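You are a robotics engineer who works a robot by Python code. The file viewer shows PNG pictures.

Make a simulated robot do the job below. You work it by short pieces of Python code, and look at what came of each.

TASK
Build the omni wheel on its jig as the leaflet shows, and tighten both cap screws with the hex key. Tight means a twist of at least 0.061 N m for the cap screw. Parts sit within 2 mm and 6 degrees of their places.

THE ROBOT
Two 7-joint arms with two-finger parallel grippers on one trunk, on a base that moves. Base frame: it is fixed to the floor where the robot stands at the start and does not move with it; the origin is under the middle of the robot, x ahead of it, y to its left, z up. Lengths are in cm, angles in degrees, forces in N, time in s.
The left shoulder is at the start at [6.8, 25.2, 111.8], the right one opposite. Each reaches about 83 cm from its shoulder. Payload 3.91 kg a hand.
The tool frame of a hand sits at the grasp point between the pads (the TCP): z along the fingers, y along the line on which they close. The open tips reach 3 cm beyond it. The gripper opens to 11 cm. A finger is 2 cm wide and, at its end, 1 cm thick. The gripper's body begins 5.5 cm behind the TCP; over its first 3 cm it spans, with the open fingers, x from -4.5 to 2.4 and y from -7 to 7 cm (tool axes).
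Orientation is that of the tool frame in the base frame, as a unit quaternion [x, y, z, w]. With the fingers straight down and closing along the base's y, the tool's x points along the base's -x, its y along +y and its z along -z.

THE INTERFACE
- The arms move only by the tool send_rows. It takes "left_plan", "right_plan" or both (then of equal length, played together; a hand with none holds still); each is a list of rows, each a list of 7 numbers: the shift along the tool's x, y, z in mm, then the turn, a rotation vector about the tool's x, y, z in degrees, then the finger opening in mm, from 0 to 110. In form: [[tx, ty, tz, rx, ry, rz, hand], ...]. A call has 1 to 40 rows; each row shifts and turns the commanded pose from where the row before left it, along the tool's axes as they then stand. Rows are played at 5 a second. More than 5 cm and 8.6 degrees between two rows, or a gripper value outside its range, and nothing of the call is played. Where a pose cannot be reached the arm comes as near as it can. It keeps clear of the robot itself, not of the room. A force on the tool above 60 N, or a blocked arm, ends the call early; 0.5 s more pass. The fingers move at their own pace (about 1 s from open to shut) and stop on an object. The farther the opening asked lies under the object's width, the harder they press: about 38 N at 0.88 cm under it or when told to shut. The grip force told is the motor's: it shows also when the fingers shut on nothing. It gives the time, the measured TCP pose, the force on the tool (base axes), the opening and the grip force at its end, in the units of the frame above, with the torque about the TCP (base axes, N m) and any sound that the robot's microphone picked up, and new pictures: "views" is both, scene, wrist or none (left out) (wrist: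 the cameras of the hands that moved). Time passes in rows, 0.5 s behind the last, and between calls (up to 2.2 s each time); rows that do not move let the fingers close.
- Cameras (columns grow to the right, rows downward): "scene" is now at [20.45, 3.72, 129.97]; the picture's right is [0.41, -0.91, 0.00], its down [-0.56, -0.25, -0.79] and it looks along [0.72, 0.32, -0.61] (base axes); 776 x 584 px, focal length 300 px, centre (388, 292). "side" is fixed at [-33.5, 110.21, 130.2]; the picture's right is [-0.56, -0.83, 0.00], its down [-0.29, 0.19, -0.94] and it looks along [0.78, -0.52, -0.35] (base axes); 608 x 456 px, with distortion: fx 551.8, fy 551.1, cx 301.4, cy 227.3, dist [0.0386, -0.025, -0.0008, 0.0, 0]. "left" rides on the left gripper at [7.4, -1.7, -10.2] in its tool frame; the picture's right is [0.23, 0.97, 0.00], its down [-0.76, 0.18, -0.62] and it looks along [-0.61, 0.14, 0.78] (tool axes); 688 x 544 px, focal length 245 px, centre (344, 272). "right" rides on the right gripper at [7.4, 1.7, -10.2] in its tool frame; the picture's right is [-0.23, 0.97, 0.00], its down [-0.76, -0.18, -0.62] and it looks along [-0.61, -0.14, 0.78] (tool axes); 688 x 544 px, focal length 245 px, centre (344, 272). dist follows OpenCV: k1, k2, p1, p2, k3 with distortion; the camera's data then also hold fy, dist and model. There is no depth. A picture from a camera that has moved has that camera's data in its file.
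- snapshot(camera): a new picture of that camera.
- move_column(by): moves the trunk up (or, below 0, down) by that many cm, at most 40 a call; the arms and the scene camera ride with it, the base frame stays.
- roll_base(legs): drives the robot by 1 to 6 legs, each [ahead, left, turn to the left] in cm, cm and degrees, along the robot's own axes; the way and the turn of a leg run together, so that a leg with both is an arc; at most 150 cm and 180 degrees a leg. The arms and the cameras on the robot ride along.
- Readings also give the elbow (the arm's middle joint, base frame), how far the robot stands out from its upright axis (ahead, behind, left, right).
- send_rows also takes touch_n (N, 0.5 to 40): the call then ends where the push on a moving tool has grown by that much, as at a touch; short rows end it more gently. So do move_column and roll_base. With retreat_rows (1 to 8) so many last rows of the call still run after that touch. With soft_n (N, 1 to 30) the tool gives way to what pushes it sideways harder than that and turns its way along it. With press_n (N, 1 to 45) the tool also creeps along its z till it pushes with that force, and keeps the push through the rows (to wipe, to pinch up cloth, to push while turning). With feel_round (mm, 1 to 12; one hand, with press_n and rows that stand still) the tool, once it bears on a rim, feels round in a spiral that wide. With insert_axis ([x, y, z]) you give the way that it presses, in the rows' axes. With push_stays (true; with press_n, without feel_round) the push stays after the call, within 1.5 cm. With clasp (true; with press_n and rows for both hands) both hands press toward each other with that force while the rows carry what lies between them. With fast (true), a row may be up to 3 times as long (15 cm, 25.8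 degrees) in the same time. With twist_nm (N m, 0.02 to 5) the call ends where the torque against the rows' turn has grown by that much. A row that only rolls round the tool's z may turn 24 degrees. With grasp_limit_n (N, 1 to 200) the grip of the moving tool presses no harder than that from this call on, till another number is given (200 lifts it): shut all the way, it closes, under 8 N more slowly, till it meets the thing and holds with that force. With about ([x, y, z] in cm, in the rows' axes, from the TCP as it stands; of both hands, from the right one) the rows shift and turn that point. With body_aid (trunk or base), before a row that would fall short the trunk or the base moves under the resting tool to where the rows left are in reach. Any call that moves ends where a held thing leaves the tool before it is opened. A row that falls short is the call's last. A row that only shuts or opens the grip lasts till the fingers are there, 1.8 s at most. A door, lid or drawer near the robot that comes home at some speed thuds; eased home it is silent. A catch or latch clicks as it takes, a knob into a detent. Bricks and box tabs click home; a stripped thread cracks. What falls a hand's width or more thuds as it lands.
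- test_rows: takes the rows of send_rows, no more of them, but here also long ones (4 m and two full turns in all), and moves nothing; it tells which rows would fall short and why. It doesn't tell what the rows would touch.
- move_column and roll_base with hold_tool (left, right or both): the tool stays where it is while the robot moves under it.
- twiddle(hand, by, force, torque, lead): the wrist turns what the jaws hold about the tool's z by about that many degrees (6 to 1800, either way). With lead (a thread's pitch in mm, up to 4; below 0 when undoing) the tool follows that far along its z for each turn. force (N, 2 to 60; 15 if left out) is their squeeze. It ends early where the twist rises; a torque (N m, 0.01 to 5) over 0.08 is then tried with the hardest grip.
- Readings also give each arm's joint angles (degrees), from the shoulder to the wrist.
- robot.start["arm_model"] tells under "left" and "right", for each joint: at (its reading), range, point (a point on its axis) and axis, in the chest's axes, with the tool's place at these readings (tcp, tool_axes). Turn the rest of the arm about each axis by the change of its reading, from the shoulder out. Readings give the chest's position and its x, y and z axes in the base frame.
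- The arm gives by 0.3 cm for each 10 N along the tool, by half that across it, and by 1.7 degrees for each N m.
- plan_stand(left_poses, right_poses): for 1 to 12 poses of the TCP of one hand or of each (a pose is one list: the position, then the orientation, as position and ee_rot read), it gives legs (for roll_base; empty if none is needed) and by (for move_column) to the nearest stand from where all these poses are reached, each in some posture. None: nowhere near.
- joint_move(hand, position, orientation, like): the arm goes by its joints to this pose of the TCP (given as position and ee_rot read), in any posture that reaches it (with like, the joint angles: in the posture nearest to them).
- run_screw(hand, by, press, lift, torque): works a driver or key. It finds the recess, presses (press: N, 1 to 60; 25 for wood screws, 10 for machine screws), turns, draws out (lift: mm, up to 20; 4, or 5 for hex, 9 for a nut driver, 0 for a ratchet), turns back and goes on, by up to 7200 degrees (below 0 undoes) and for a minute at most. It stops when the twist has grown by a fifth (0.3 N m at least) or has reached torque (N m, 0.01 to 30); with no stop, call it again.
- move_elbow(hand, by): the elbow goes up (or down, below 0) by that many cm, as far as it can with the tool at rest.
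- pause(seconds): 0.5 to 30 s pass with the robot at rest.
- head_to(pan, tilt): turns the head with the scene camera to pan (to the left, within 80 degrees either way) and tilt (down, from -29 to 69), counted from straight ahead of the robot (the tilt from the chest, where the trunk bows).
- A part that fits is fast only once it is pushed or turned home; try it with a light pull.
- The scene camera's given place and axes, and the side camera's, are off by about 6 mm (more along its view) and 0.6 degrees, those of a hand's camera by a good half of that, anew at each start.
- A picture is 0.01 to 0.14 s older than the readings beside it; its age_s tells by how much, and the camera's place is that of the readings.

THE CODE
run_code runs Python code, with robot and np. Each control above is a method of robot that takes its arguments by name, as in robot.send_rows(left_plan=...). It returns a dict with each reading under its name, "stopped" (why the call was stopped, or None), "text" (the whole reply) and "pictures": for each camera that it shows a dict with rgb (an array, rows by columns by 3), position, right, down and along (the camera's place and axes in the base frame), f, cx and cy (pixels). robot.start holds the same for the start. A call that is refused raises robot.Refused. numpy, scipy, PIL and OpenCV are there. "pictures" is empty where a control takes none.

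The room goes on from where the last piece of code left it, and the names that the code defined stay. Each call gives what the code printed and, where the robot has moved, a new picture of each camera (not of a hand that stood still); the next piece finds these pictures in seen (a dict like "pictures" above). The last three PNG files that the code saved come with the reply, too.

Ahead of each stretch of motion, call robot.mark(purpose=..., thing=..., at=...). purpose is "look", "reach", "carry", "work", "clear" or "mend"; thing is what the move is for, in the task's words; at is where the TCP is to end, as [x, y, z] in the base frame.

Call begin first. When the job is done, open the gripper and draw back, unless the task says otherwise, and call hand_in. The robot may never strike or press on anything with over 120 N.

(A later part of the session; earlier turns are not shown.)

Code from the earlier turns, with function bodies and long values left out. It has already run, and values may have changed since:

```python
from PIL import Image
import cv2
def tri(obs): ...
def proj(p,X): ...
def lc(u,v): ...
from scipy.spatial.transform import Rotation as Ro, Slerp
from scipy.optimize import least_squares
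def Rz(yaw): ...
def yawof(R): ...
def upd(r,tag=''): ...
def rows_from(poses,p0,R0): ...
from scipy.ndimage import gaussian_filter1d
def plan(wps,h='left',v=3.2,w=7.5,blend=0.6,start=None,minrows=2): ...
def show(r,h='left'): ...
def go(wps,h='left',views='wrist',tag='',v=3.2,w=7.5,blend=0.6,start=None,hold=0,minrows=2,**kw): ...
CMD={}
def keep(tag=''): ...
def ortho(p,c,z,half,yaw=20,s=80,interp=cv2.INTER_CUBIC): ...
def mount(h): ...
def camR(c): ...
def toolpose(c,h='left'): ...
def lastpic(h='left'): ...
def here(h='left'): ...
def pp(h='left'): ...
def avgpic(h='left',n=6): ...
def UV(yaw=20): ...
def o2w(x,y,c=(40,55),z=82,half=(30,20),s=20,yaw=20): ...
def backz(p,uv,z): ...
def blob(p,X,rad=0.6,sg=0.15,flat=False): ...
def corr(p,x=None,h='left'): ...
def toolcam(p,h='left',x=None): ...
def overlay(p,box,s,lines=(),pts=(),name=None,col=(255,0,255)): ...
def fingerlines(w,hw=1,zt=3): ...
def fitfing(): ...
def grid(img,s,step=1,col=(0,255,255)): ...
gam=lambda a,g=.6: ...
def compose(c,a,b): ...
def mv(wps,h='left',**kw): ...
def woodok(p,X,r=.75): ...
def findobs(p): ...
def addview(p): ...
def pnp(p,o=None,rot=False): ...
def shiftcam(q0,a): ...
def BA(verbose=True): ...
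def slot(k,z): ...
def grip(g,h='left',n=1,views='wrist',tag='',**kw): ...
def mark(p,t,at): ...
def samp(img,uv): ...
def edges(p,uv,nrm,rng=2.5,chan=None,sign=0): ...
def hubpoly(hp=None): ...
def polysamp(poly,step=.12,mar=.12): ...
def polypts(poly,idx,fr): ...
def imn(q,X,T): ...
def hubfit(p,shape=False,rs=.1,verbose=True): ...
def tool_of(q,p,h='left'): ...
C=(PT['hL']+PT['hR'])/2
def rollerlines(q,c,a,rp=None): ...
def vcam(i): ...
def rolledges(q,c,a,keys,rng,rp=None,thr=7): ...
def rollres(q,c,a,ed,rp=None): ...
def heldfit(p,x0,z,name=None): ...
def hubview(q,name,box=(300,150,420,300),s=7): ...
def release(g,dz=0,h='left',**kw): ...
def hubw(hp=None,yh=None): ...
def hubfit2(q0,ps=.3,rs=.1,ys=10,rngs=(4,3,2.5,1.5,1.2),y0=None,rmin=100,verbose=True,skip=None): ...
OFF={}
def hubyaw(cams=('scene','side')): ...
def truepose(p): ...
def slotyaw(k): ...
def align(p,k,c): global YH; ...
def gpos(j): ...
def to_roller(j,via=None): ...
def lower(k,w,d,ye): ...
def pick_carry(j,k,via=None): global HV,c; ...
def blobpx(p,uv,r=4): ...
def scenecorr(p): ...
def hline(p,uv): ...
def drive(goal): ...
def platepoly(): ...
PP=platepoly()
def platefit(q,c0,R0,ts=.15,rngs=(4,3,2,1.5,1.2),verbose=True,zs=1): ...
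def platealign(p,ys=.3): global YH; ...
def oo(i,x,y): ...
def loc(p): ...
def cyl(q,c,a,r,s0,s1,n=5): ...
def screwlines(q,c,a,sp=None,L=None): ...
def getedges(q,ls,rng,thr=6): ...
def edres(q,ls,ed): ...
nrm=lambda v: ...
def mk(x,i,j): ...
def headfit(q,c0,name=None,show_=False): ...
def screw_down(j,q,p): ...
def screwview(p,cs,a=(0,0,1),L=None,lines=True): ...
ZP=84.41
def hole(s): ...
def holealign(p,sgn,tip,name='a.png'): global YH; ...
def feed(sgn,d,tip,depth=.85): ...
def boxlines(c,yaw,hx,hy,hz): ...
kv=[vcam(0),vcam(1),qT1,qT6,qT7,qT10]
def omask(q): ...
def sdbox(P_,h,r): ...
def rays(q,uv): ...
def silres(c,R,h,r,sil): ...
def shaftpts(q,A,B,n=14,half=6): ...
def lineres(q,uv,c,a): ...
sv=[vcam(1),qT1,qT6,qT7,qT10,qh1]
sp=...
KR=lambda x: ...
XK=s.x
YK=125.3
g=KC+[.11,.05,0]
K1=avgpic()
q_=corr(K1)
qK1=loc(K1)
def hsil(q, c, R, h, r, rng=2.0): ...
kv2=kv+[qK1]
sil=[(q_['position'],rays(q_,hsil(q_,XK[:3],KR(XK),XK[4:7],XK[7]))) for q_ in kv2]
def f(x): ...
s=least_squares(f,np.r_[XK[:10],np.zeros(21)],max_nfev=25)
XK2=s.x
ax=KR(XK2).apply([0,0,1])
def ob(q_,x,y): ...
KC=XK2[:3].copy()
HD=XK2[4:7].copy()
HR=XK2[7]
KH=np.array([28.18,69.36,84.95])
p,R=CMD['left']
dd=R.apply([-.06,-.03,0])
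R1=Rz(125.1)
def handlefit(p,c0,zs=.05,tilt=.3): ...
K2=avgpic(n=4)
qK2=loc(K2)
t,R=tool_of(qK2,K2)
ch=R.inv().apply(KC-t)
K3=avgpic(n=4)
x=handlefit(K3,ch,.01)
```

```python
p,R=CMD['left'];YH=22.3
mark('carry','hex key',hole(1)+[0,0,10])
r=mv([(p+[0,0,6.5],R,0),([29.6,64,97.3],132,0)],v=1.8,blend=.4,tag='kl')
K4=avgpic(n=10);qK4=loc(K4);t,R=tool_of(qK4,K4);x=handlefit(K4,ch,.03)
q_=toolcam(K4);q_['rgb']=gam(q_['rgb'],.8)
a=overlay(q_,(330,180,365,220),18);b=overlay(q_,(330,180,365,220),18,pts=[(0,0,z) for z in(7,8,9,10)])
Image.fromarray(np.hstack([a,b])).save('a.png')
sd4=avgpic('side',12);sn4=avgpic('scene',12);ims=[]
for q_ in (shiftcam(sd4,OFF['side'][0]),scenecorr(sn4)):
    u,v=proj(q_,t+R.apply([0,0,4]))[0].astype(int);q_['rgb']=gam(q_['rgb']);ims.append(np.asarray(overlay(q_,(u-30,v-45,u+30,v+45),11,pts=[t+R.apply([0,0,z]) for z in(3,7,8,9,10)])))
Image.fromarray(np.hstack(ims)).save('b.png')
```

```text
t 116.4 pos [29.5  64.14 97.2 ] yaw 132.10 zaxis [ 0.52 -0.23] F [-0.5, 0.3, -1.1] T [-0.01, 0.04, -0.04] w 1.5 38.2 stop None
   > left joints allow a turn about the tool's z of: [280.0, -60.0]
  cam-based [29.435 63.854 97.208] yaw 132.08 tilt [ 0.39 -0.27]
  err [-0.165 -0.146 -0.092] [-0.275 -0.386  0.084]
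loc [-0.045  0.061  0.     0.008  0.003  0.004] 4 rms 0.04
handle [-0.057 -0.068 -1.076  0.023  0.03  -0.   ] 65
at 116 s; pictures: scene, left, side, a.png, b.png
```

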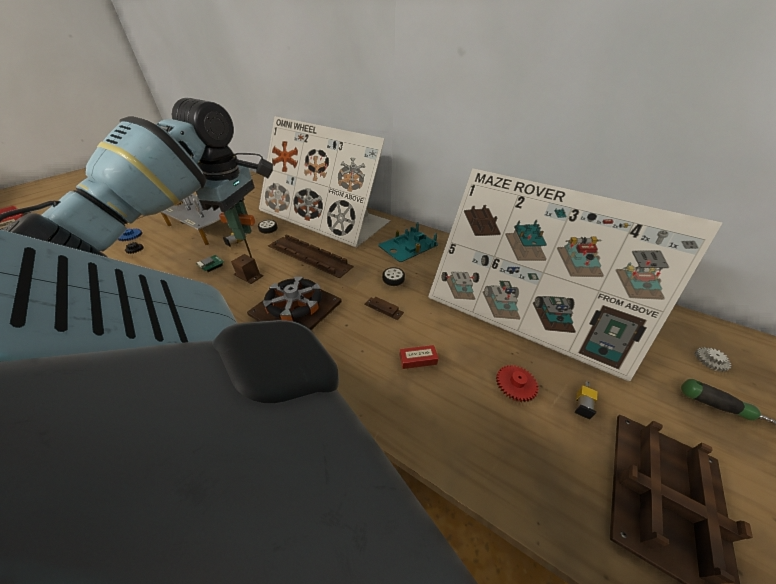

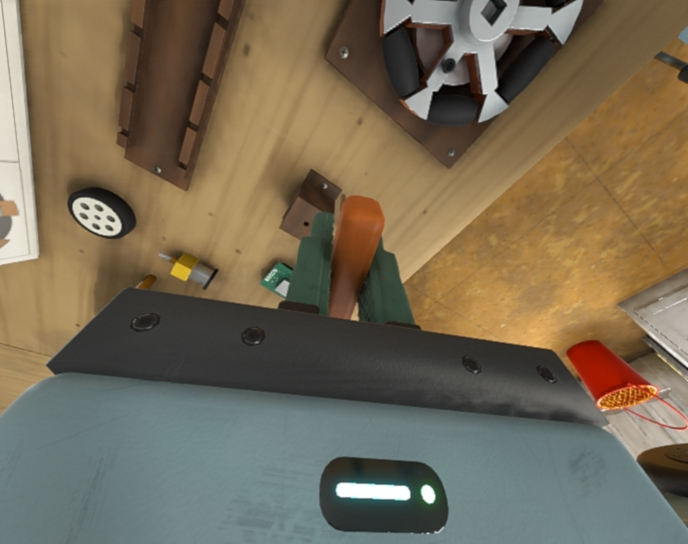

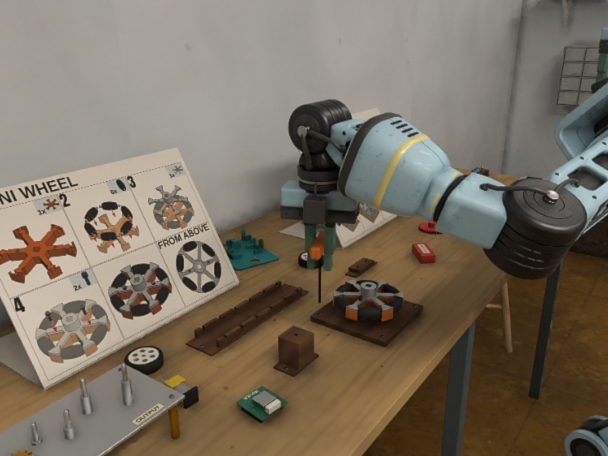

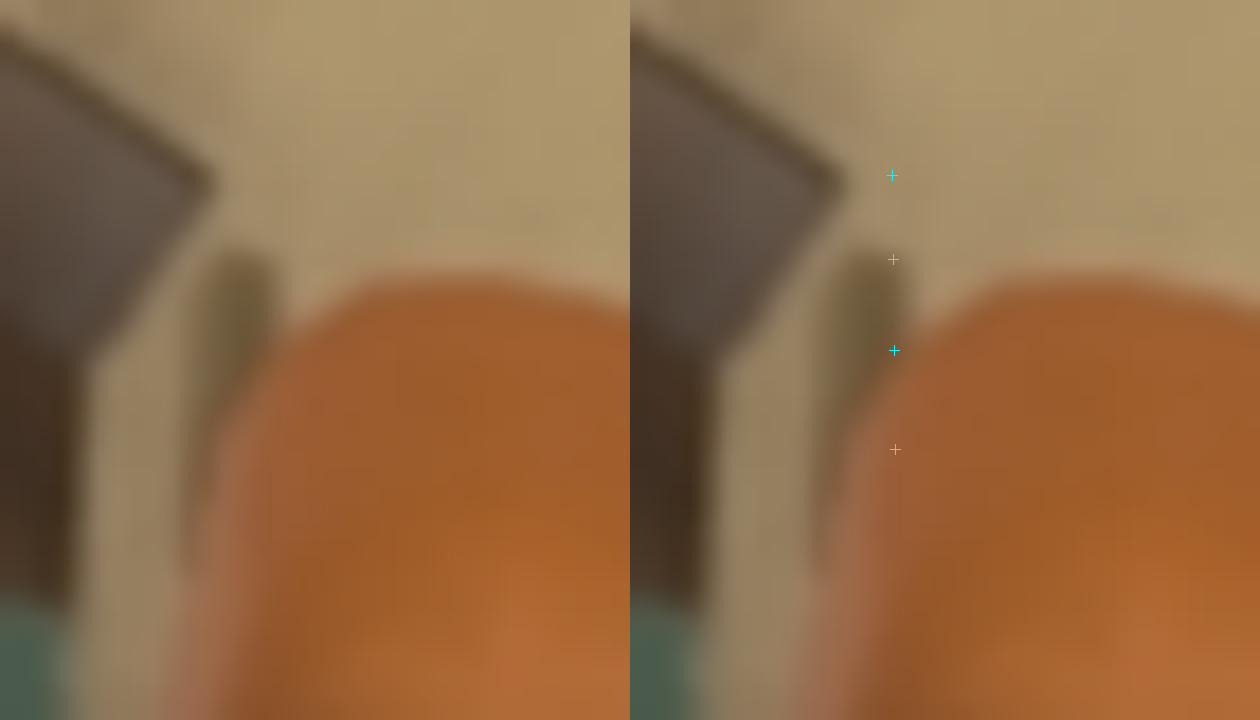

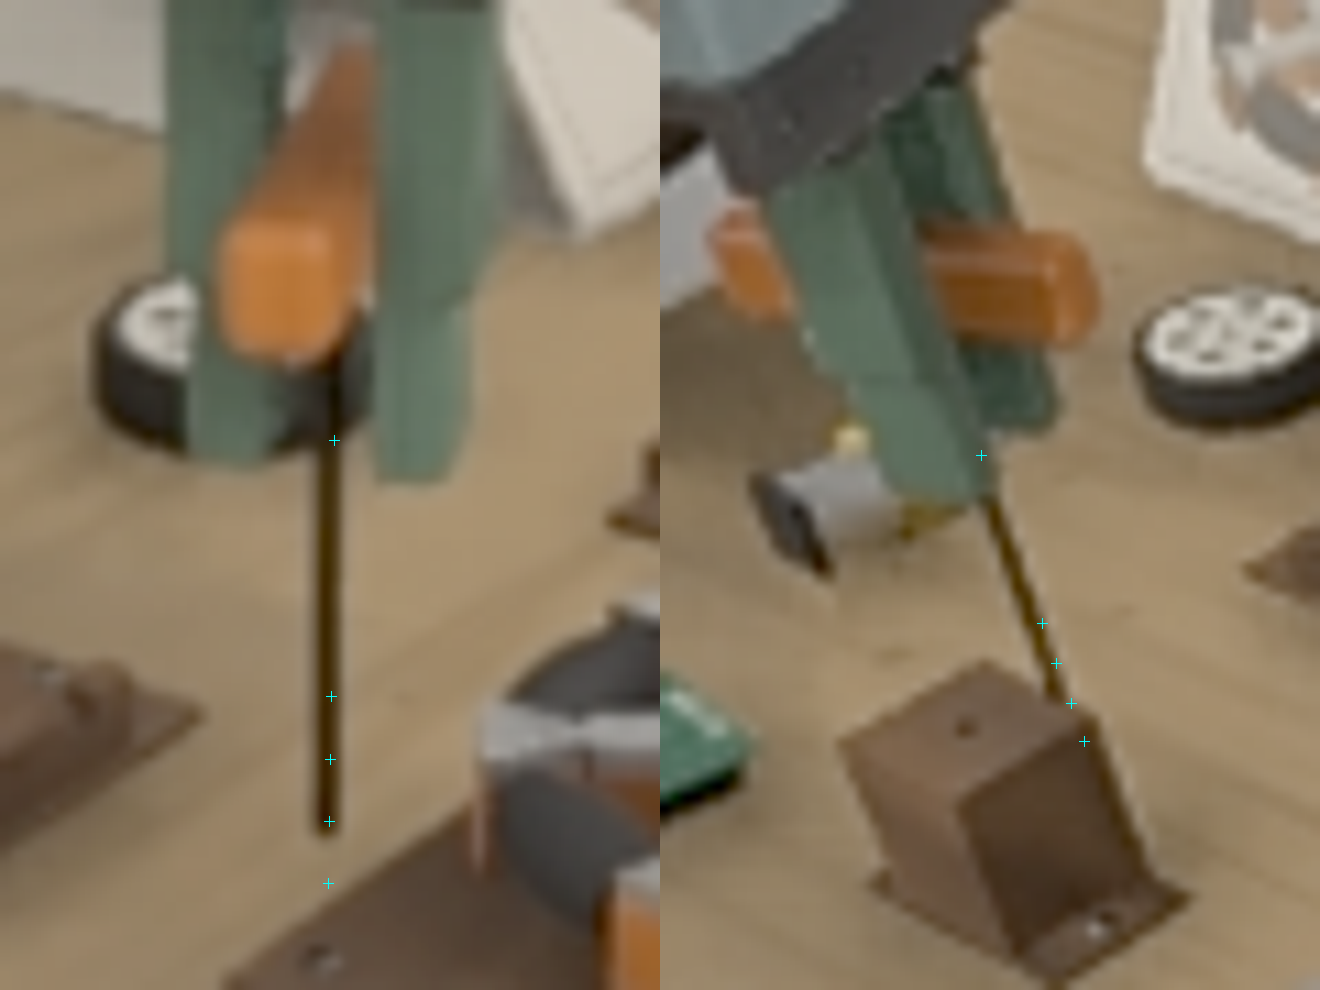

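```python
KT=backz(toolcam(K4),np.array([330+240/18,180+285/18]),8.95)[0];print('tip',KT)
c_,R_=platefit(qK4,np.r_[C[:2],ZP],Ro.from_euler('z',YH,degrees=True),ts=.1);YH=R_.as_euler('zyx',degrees=True)[0];print(YH)
Y0=150
s=hole(1)+[0,0,.85+.7]-Rz(Y0).apply(KT)+[.12,.07,0]
rows,_=plan([(s+[-.2,1,1.8],Y0,0),(s,Y0,0)],start=CMD['left'],v=2.2);print(robot.test_rows(left_plan=rows+[[0,0,0,0,0,20,0]]*15)['text'])
r=mv([(s+[-.2,1,1.8],Y0,0),(s,Y0,0)],v=2.2,blend=.4,tag='kv');print(r['left_joint angles'])
def keyview(p,sgn,hz=.85,name='a.png'):
    global YH
    tc=toolcam(p);t,R=toolpose(p)
    c0=R.inv().apply(np.r_[C[:2],ZP]-t);R0=R.inv()*Ro.from_euler('z',YH,degrees=True)
    c_,R_=platefit(tc,c0,R0,ts=.15);YH=(R*R_).as_euler('zyx',degrees=True)[0]
    hl=c_+R_.apply([0,3*sgn,hz]);d=R.apply(hl-KT);tp=R_.inv().apply(KT-c_)-[0,3*sgn,0]
    print('YH %.2f'%YH,'head in tool',hl,'need world',d,'tip rel hole (u,v,z)',tp,'true-cmd',np.r_[C[:2],ZP]-R.apply(c_)-CMD['left'][0])
    a=np.linspace(0,6.3,30);ci=np.c_[np.cos(a),np.sin(a),0*a]
    q=dict(tc);q['rgb']=gam(p['rgb'],.7)
    i1=overlay(q,(260,110,430,270),4,[c_+R_.apply(np.vstack([PP,PP[:1]]))]);i2=overlay(q,(330,172,358,212),16,[hl+R_.apply(ci*.41),KT+ci*.16]);i3=overlay(q,(330,172,358,212),16)
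    Image.fromarray(np.hstack([i1,i2,i3])).save(name);return d,hl,tp
K5=avgpic(n=8);d,hl,tp=keyview(K5,1)
```

```text
tip [-0.114 -0.077  8.95 ]
plate [32.799 50.862 84.426] rot [-0.059 -0.006  0.06 ] n 292 rms 0.21
22.35997884274766
every row is in reach
t 118.2 pos [31.66 53.67 95.  ] yaw 149.98 zaxis [ 0.05 -0.25] F [0.1, 0.2, -1.2] T [-0.01, 0.0, -0.01] w 1.5 38.2 stop None
   > left joints allow a turn about the tool's z of: [320.0, -20.0]
  cam-based [31.662 53.513 94.862] yaw 149.85 tilt [ 0.11 -0.38]
  err [-0.179 -0.083 -0.048] [-0.381 -0.109 -0.153]
[-19.3, 70.4, 63.9, 108.0, 82.0, -107.5, 150.1]
plate [ 2.208  1.61  10.462] rot [-0.082 -0.03   0.154] n 452 rms 0.21
YH 22.21 head in tool [-0.163 -0.219  9.593] need world [ 0.031  0.143 -0.644] tip rel hole (u,v,z) [-0.083 -0.121  1.494] true-cmd [-0.159 -0.15  -0.057]
at 118 s; pictures: scene, left, side, a.png
```

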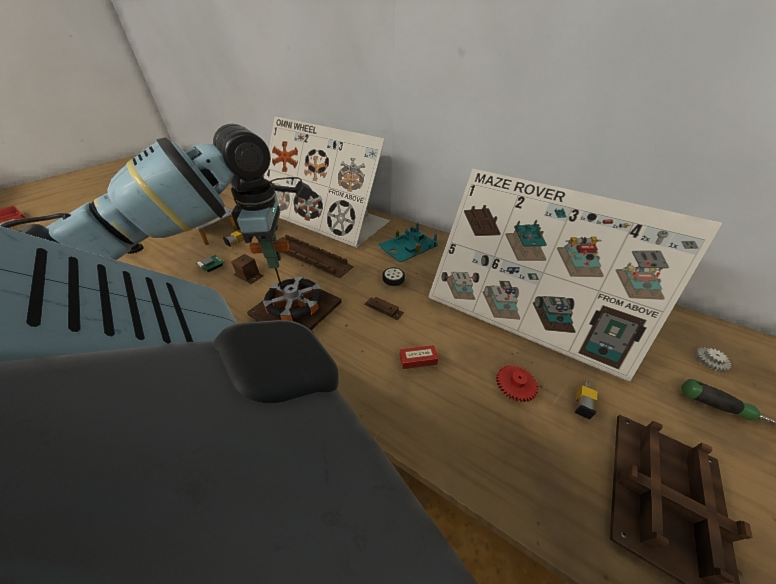

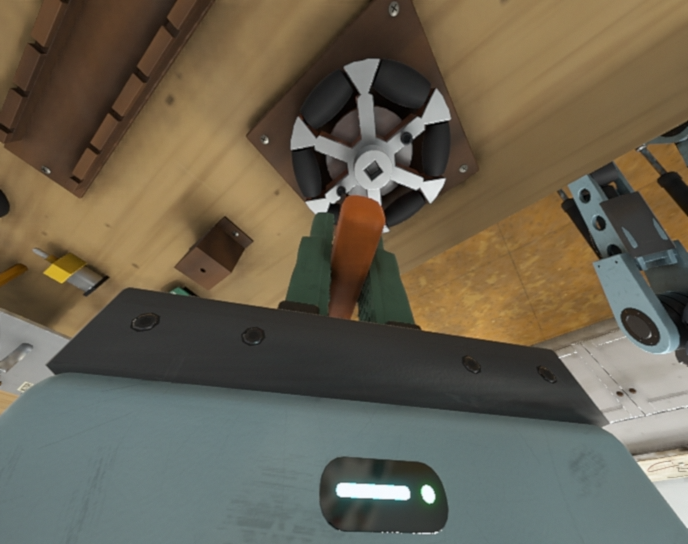

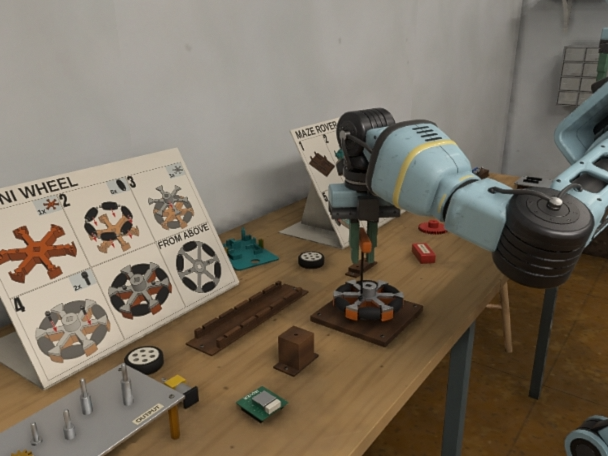

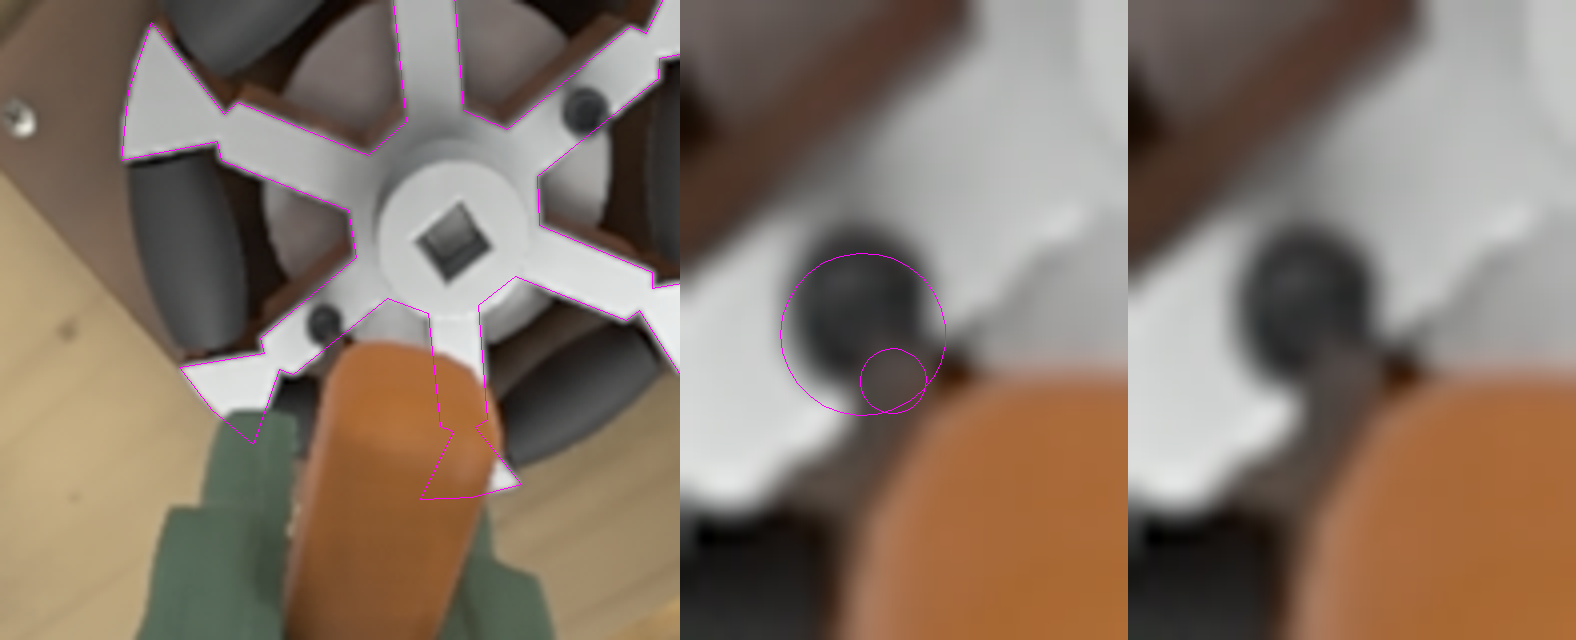

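```python
mark('work','cap screw 1',hole(1)+[0,0,9.3])
p,R=CMD['left'];dd=d*[.9,.9,0]
r=mv([(p+dd+[0,0,-.2],R,0),(p+dd+[0,0,-(tp[2]-.9)],R,0)],v=.3,blend=.1,tag='k1')
K6=avgpic(n=6);d,hl,tp=keyview(K6,1,.72,'a.png')
if np.hypot(*d[:2])<.09:
    p,R=CMD['left'];dd=d*[.7,.7,0]
    r=mv([(p+dd+[0,0,-.06],R,0),(p+dd+[0,0,-(tp[2]-.35)],R,0)],v=.12,blend=.1,touch_n=4,tag='k2')
    K7=avgpic(n=6);d,hl,tp=keyview(K7,1,.72,'b.png');handlefit(K7,ch,.03)
```

```text
t 119.2 pos [31.72 53.77 94.39] yaw 149.87 zaxis [ 0.05 -0.25] F [0.1, -0.3, 0.5] T [-0.01, -0.04, -0.05] w 1.5 37.9 stop None
   > left joints allow a turn about the tool's z of: [320.0, -20.0]
  cam-based [31.866 53.698 94.315] yaw 149.95 tilt [ 0.16 -0.39]
  err [-0.002 -0.027 -0.001] [-0.39  -0.156 -0.048]
plate [2.205 1.804 9.966] rot [-0.104 -0.034 -0.181] n 453 rms 0.20
YH 22.39 head in tool [-0.169 -0.023  9.226] need world [-0.074 -0.021 -0.276] tip rel hole (u,v,z) [ 0.076 -0.009  0.996] true-cmd [-0.098 -0.116  0.038]
t 121.1 pos [31.66 53.59 93.98] yaw 149.87 zaxis [ 0.05 -0.25] F [0.1, 0.1, -0.5] T [0.01, -0.01, 0.01] w 1.5 37.9 stop stopped in row 7 (left hand): the force on the tool changed by as much as was asked; the commanded pose now lies on the row's line, as far along as the tool got
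   > left joints allow a turn about the tool's z of: [320.0, -20.0]
   > stopped in row 7 (left hand): the force on the tool changed by as much as was asked; the commanded pose now lies on the row's line, as far along as the tool got
  cam-based [31.685 53.73  94.039] yaw 149.97 tilt [ 0.15 -0.31]
  err [-0.132  0.019  0.368] [-0.31  -0.155 -0.025]
plate [2.23  1.761 9.618] rot [-0.051 -0.046 -0.329] n 455 rms 0.21
YH 22.71 head in tool [-0.154 -0.054  8.88 ] need world [-0.047  0.     0.07 ] tip rel hole (u,v,z) [ 0.043 -0.018  0.65 ] true-cmd [-0.09  -0.143  0.34 ]
handle [-0.054 -0.064 -1.077  0.028  0.057 -0.13 ] 80
at 121 s; pictures: scene, left, side, a.png, b.png
```

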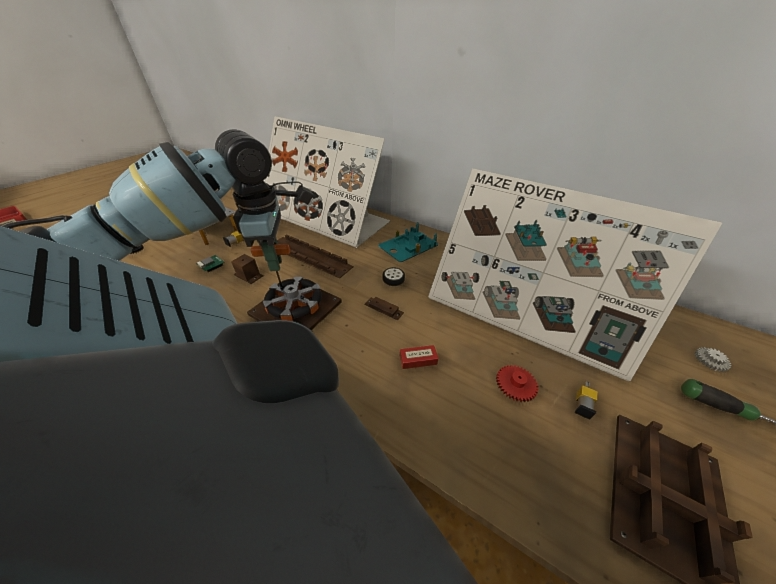

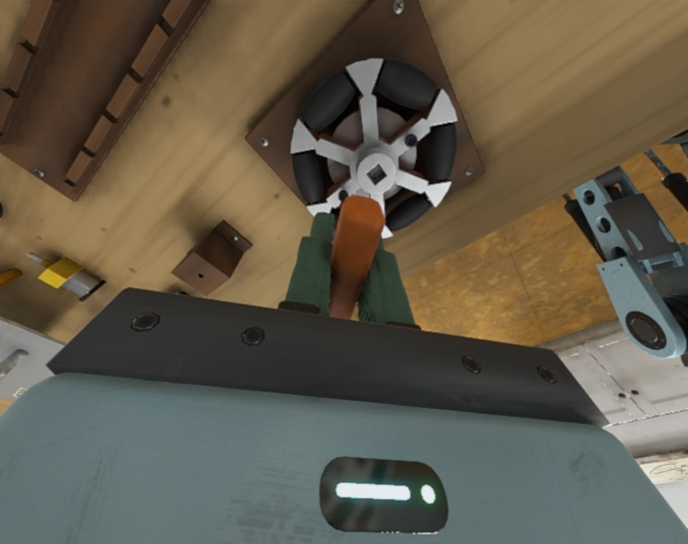

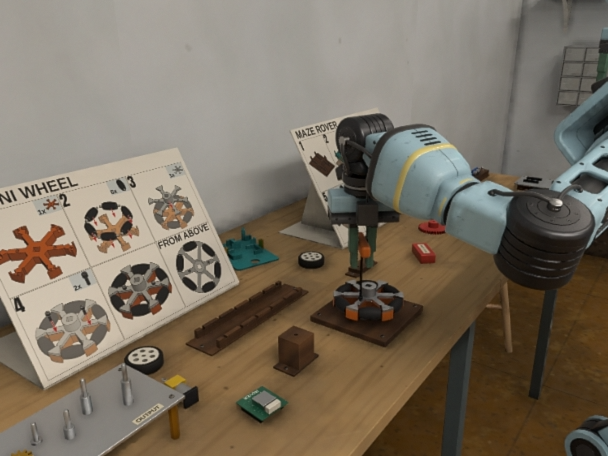

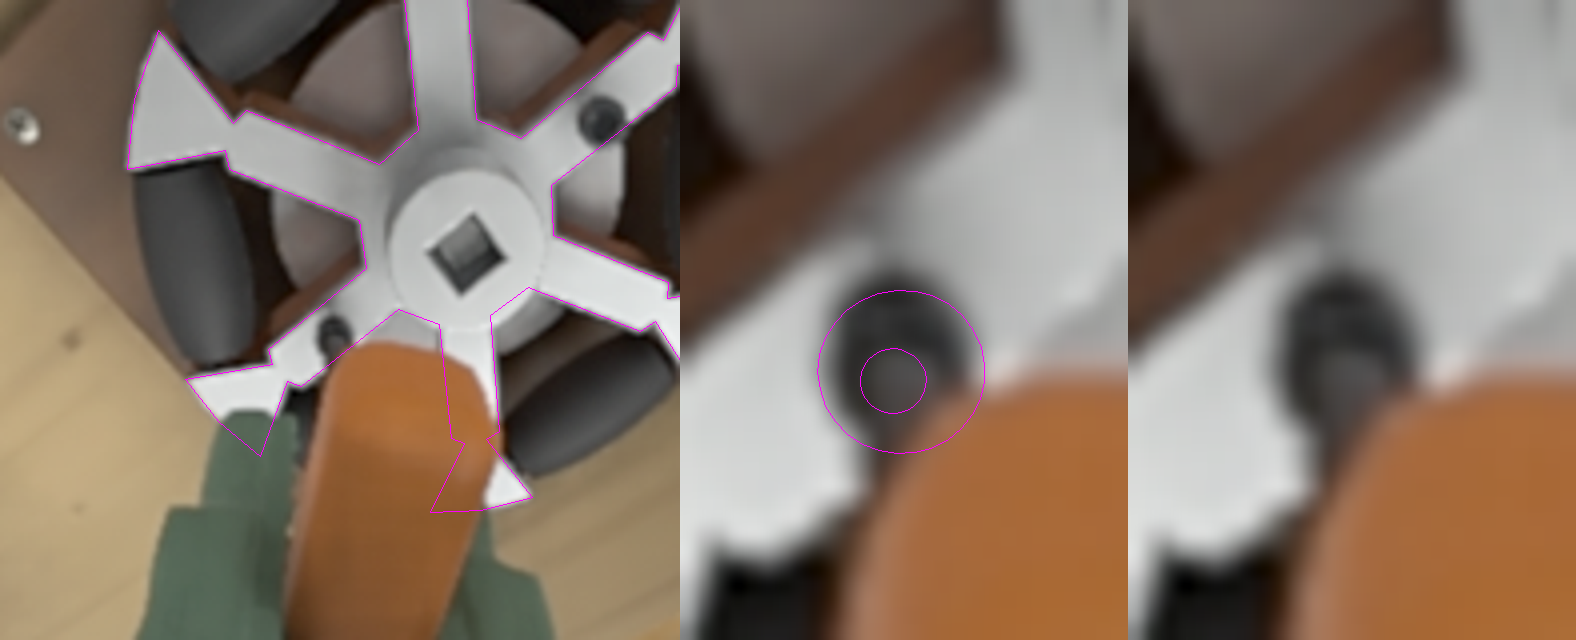

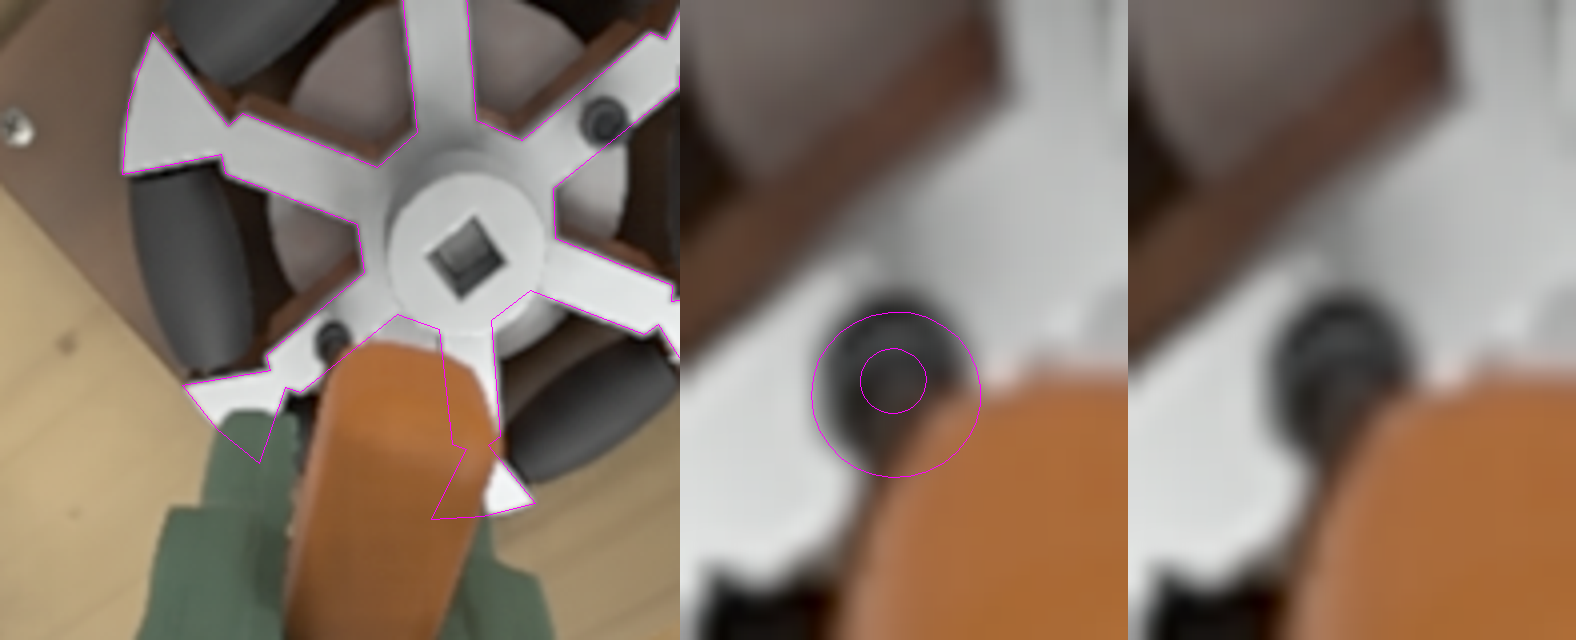

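```python
p,R=CMD['left'];CMD['left']=(p+[0,0,.31],R)
AB=np.array([-.16,-.035,8.95])
def spin(steps,dz=None,**kw):
    dz=dz if dz is not None else [0]*len(steps)
    rows=[[0,0,float(z)*10,0,0,float(a),0] for a,z in zip(steps,dz)]
    r=upd(robot.send_rows(left_plan=rows,about=[float(x) for x in AB],views='wrist',**kw),'spin');show(r)
    p,R=CMD['left'];R1=R*Ro.from_euler('z',sum(steps),degrees=True)
    CMD['left']=(p+R.apply(AB)-R1.apply(AB)+R.apply([0,0,sum(dz)]),R1);print('  joints',r['left_joint angles']);return r
r=spin([0,6,10,12,12,12,12,8],press_n=6,twist_nm=.1)
K8=avgpic(n=6);d,hl,tp=keyview(K8,1,.72,'b.png');handlefit(K8,ch,.03)
```

```text
t 123.2 pos [31.43 53.63 94.1 ] yaw 78.14 zaxis [ 0.22 -0.27] F [-0.9, -1.6, 5.3] T [-0.14, 0.06, 0.02] w 1.5 37.2 stop None
   > left joints allow a turn about the tool's z of: [250.0, -90.0]
  joints [-19.6, 69.8, 63.0, 108.1, 81.3, -106.3, 78.0]
plate [ 2.347 -1.715  9.589] rot [ 0.007 -0.141  0.279] n 472 rms 0.22
YH 22.44 head in tool [-0.126 -0.028  8.846] need world [-0.046  0.023  0.104] tip rel hole (u,v,z) [ 0.034 -0.039  0.616] true-cmd [-0.04  -0.093  0.002]
handle [-0.024 -0.045 -1.067 -0.072  0.022 -0.51 ] 74
at 123 s; pictures: scene, left, side, b.png
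```

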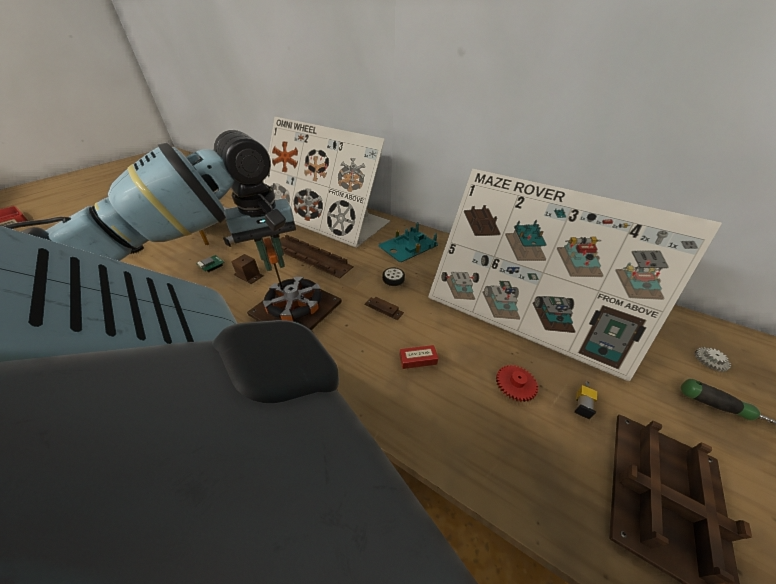

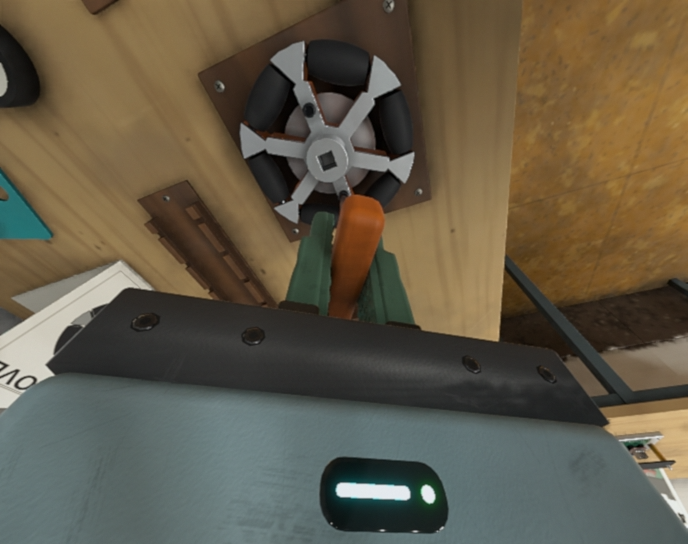

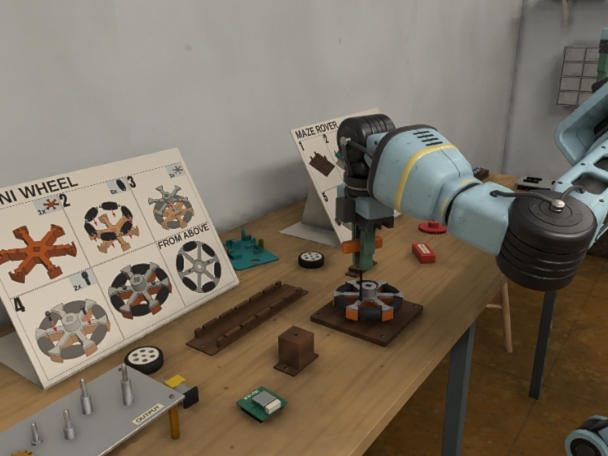

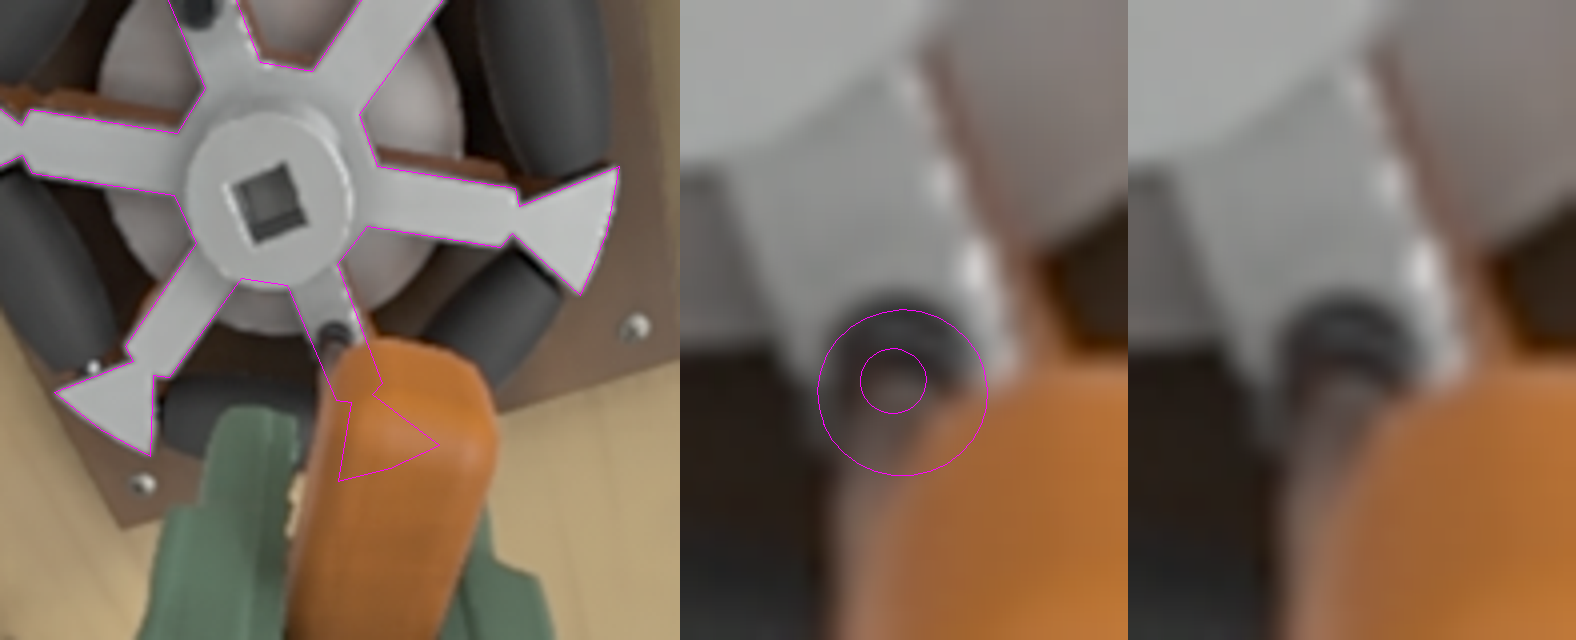

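```python
r=spin([10,18]+[21]*9+[11],press_n=7,twist_nm=.08)
K9=avgpic(n=6);d,hl,tp=keyview(K9,1,.72,'b.png');handlefit(K9,ch,.03)
def sideview(name='a.png',ref=None):
    sd=avgpic('side',12);ims=[np.asarray(Image.fromarray(gam(s_['rgb'])).crop((345,268,385,305)).resize((720,666),Image.BICUBIC)) for s_ in(ref or sd4,sd)];Image.fromarray(np.hstack(ims)).save(name);return sd
sd9=sideview()
```

```text
t 126.4 pos [31.74 53.8  94.06] yaw -149.62 zaxis [ 0.17 -0.19] F [-1.0, 0.7, 7.1] T [0.05, 0.07, -0.01] w 1.5 38.3 stop None
   > left joints allow a turn about the tool's z of: [20.0, -320.0]
  joints [-20.9, 70.4, 63.5, 107.4, 81.5, -105.3, -150.2]
plate [-0.563  2.905  9.527] rot [ 0.091  0.078 -0.146] n 350 rms 0.19
YH 22.58 head in tool [-0.163 -0.067  8.8  ] need world [-0.038 -0.034  0.15 ] tip rel hole (u,v,z) [0.048 0.016 0.57 ] true-cmd [-0.055 -0.208 -0.044]
handle [-0.051 -0.06  -1.063 -0.072 -0.01  -0.065] 70
at 126 s; pictures: scene, left, side, b.png, a.png
```

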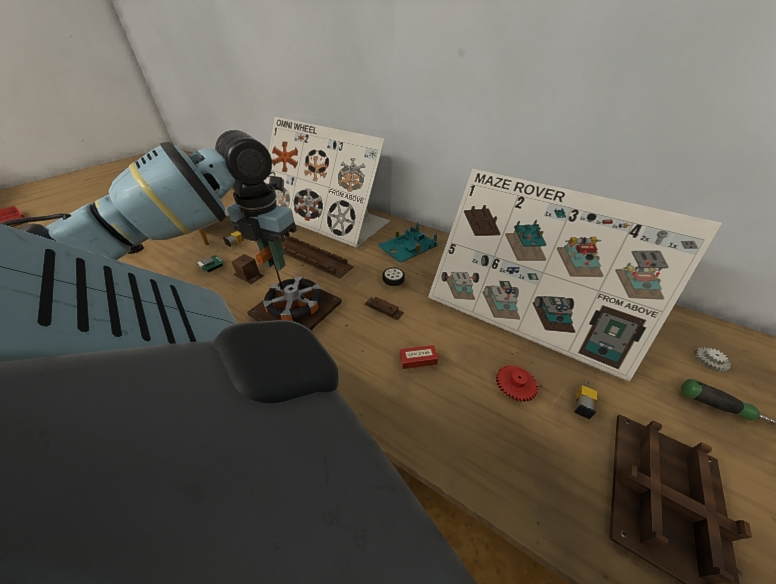

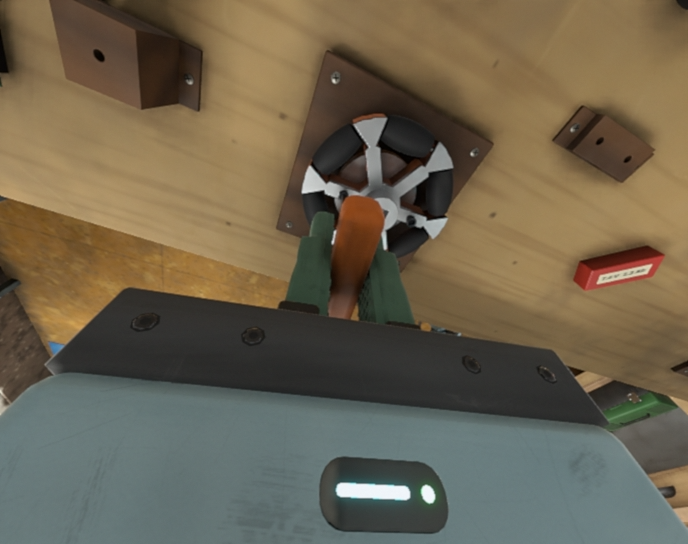

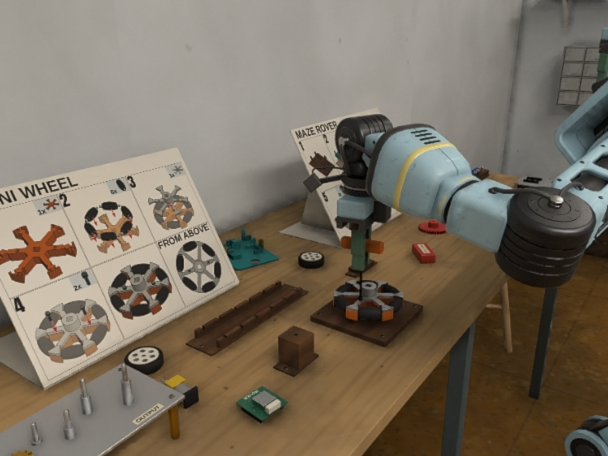

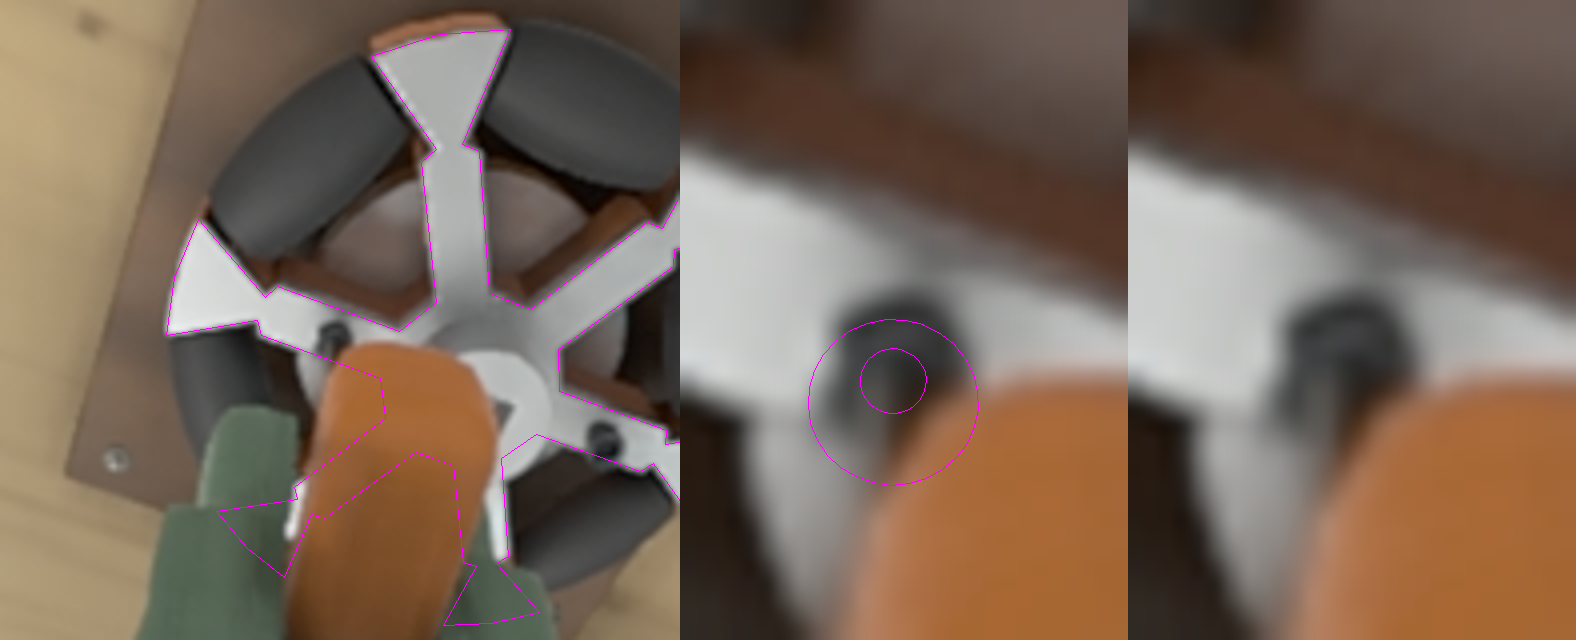

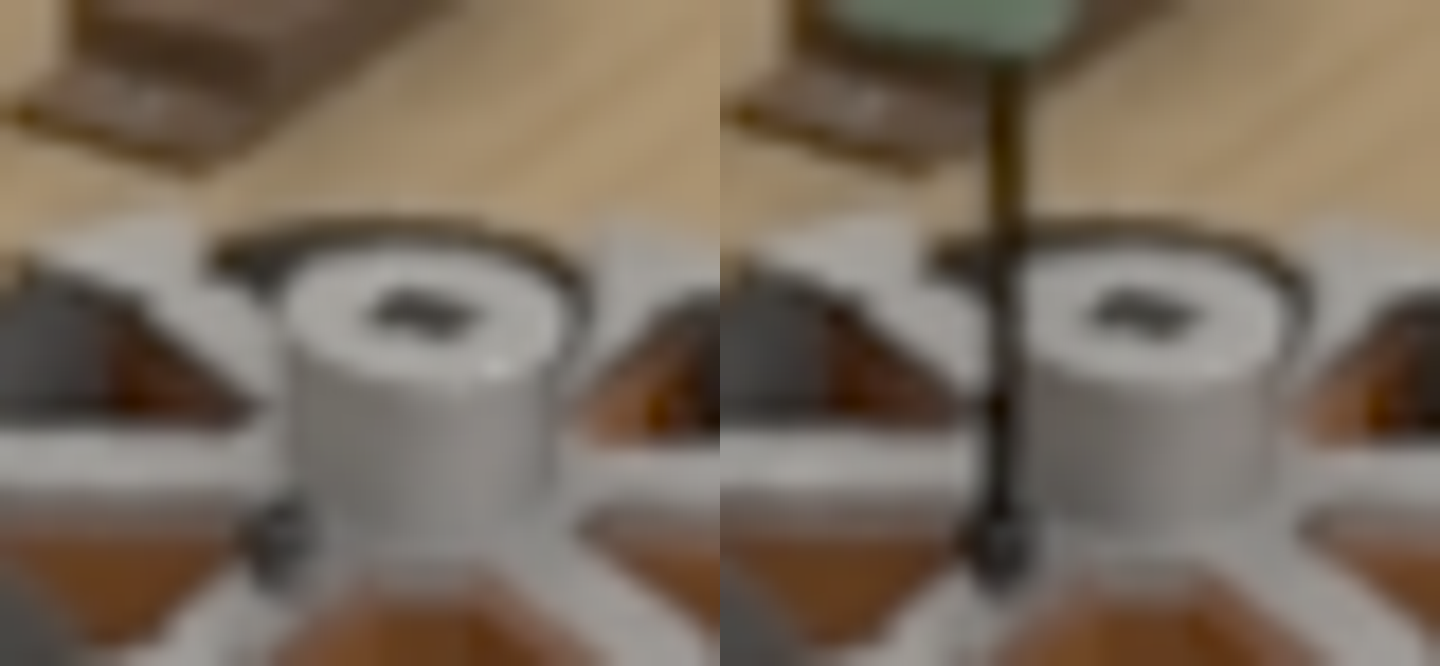

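```python
KT=np.array([-.145,-.06,9.0])
def back(total=302,up=.65,down=.5):
    n=int(np.ceil((total-20)/23.8));st=[0,0]+[-10]+[-(total-20)/n]*n+[-10]+[0,0]
    dz=[-up*.55,-up*.45]+[0]*(n+2)+[down*.55,down*.45]
    return spin(st,dz)
def look(sgn,name='b.png',hz=.7):
    Kp=avgpic(n=4);d,hl,tp=keyview(Kp,sgn,hz,name);return tp
def stroke(total=302,tw=.07,press=7):
    n=int(np.ceil((total-39)/22));return spin([0,10,18]+[(total-39)/n]*n+[11],press_n=press,twist_nm=tw)
tp0=look(1)
r=back();tp1=look(1,'a.png')
if np.hypot(*tp1[:2])<.09:
    r=stroke();tp2=look(1,'b.png')
```

```text
plate [-0.563  2.905  9.526] rot [0.095 0.07  0.001] n 350 rms 0.19
YH 22.58 head in tool [-0.163 -0.067  8.819] need world [-0.019 -0.003  0.181] tip rel hole (u,v,z) [ 0.019 -0.005  0.519] true-cmd [-0.055 -0.208 -0.045]
t 130.2 pos [31.57 53.79 94.14] yaw 152.12 zaxis [ 0.14 -0.39] F [-0.6, 0.1, 3.3] T [0.0, 0.02, 0.01] w 1.5 38.0 stop None
   > left joints allow a turn about the tool's z of: [320.0, -20.0]
  joints [-18.3, 69.9, 62.0, 107.6, 81.0, -106.6, 151.6]
plate [2.187 1.891 9.609] rot [-0.061 -0.01   0.591] n 451 rms 0.22
YH 21.99 head in tool [-0.105 -0.037  8.891] need world [ 0.024 -0.038  0.11 ] tip rel hole (u,v,z) [-0.008  0.044  0.59 ] true-cmd [-0.094 -0.085 -0.131]
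t 134.6 pos [31.74 53.89 94.13] yaw -149.87 zaxis [0.22 0.06] F [-0.5, -1.2, 6.0] T [-0.1, 0.13, -0.01] w 1.5 37.6 stop None
   > left joints allow a turn about the tool's z of: [20.0, -320.0]
  joints [-20.6, 70.4, 63.3, 107.6, 81.3, -105.5, -150.1]
plate [-0.591  2.9    9.519] rot [-0.004  0.054  0.049] n 354 rms 0.19
YH 21.94 head in tool [-0.158 -0.068  8.816] need world [-0.016  0.     0.184] tip rel hole (u,v,z) [ 0.014 -0.006  0.516] true-cmd [-0.046 -0.2   -0.203]
at 135 s; pictures: scene, side, a.png, b.png
```

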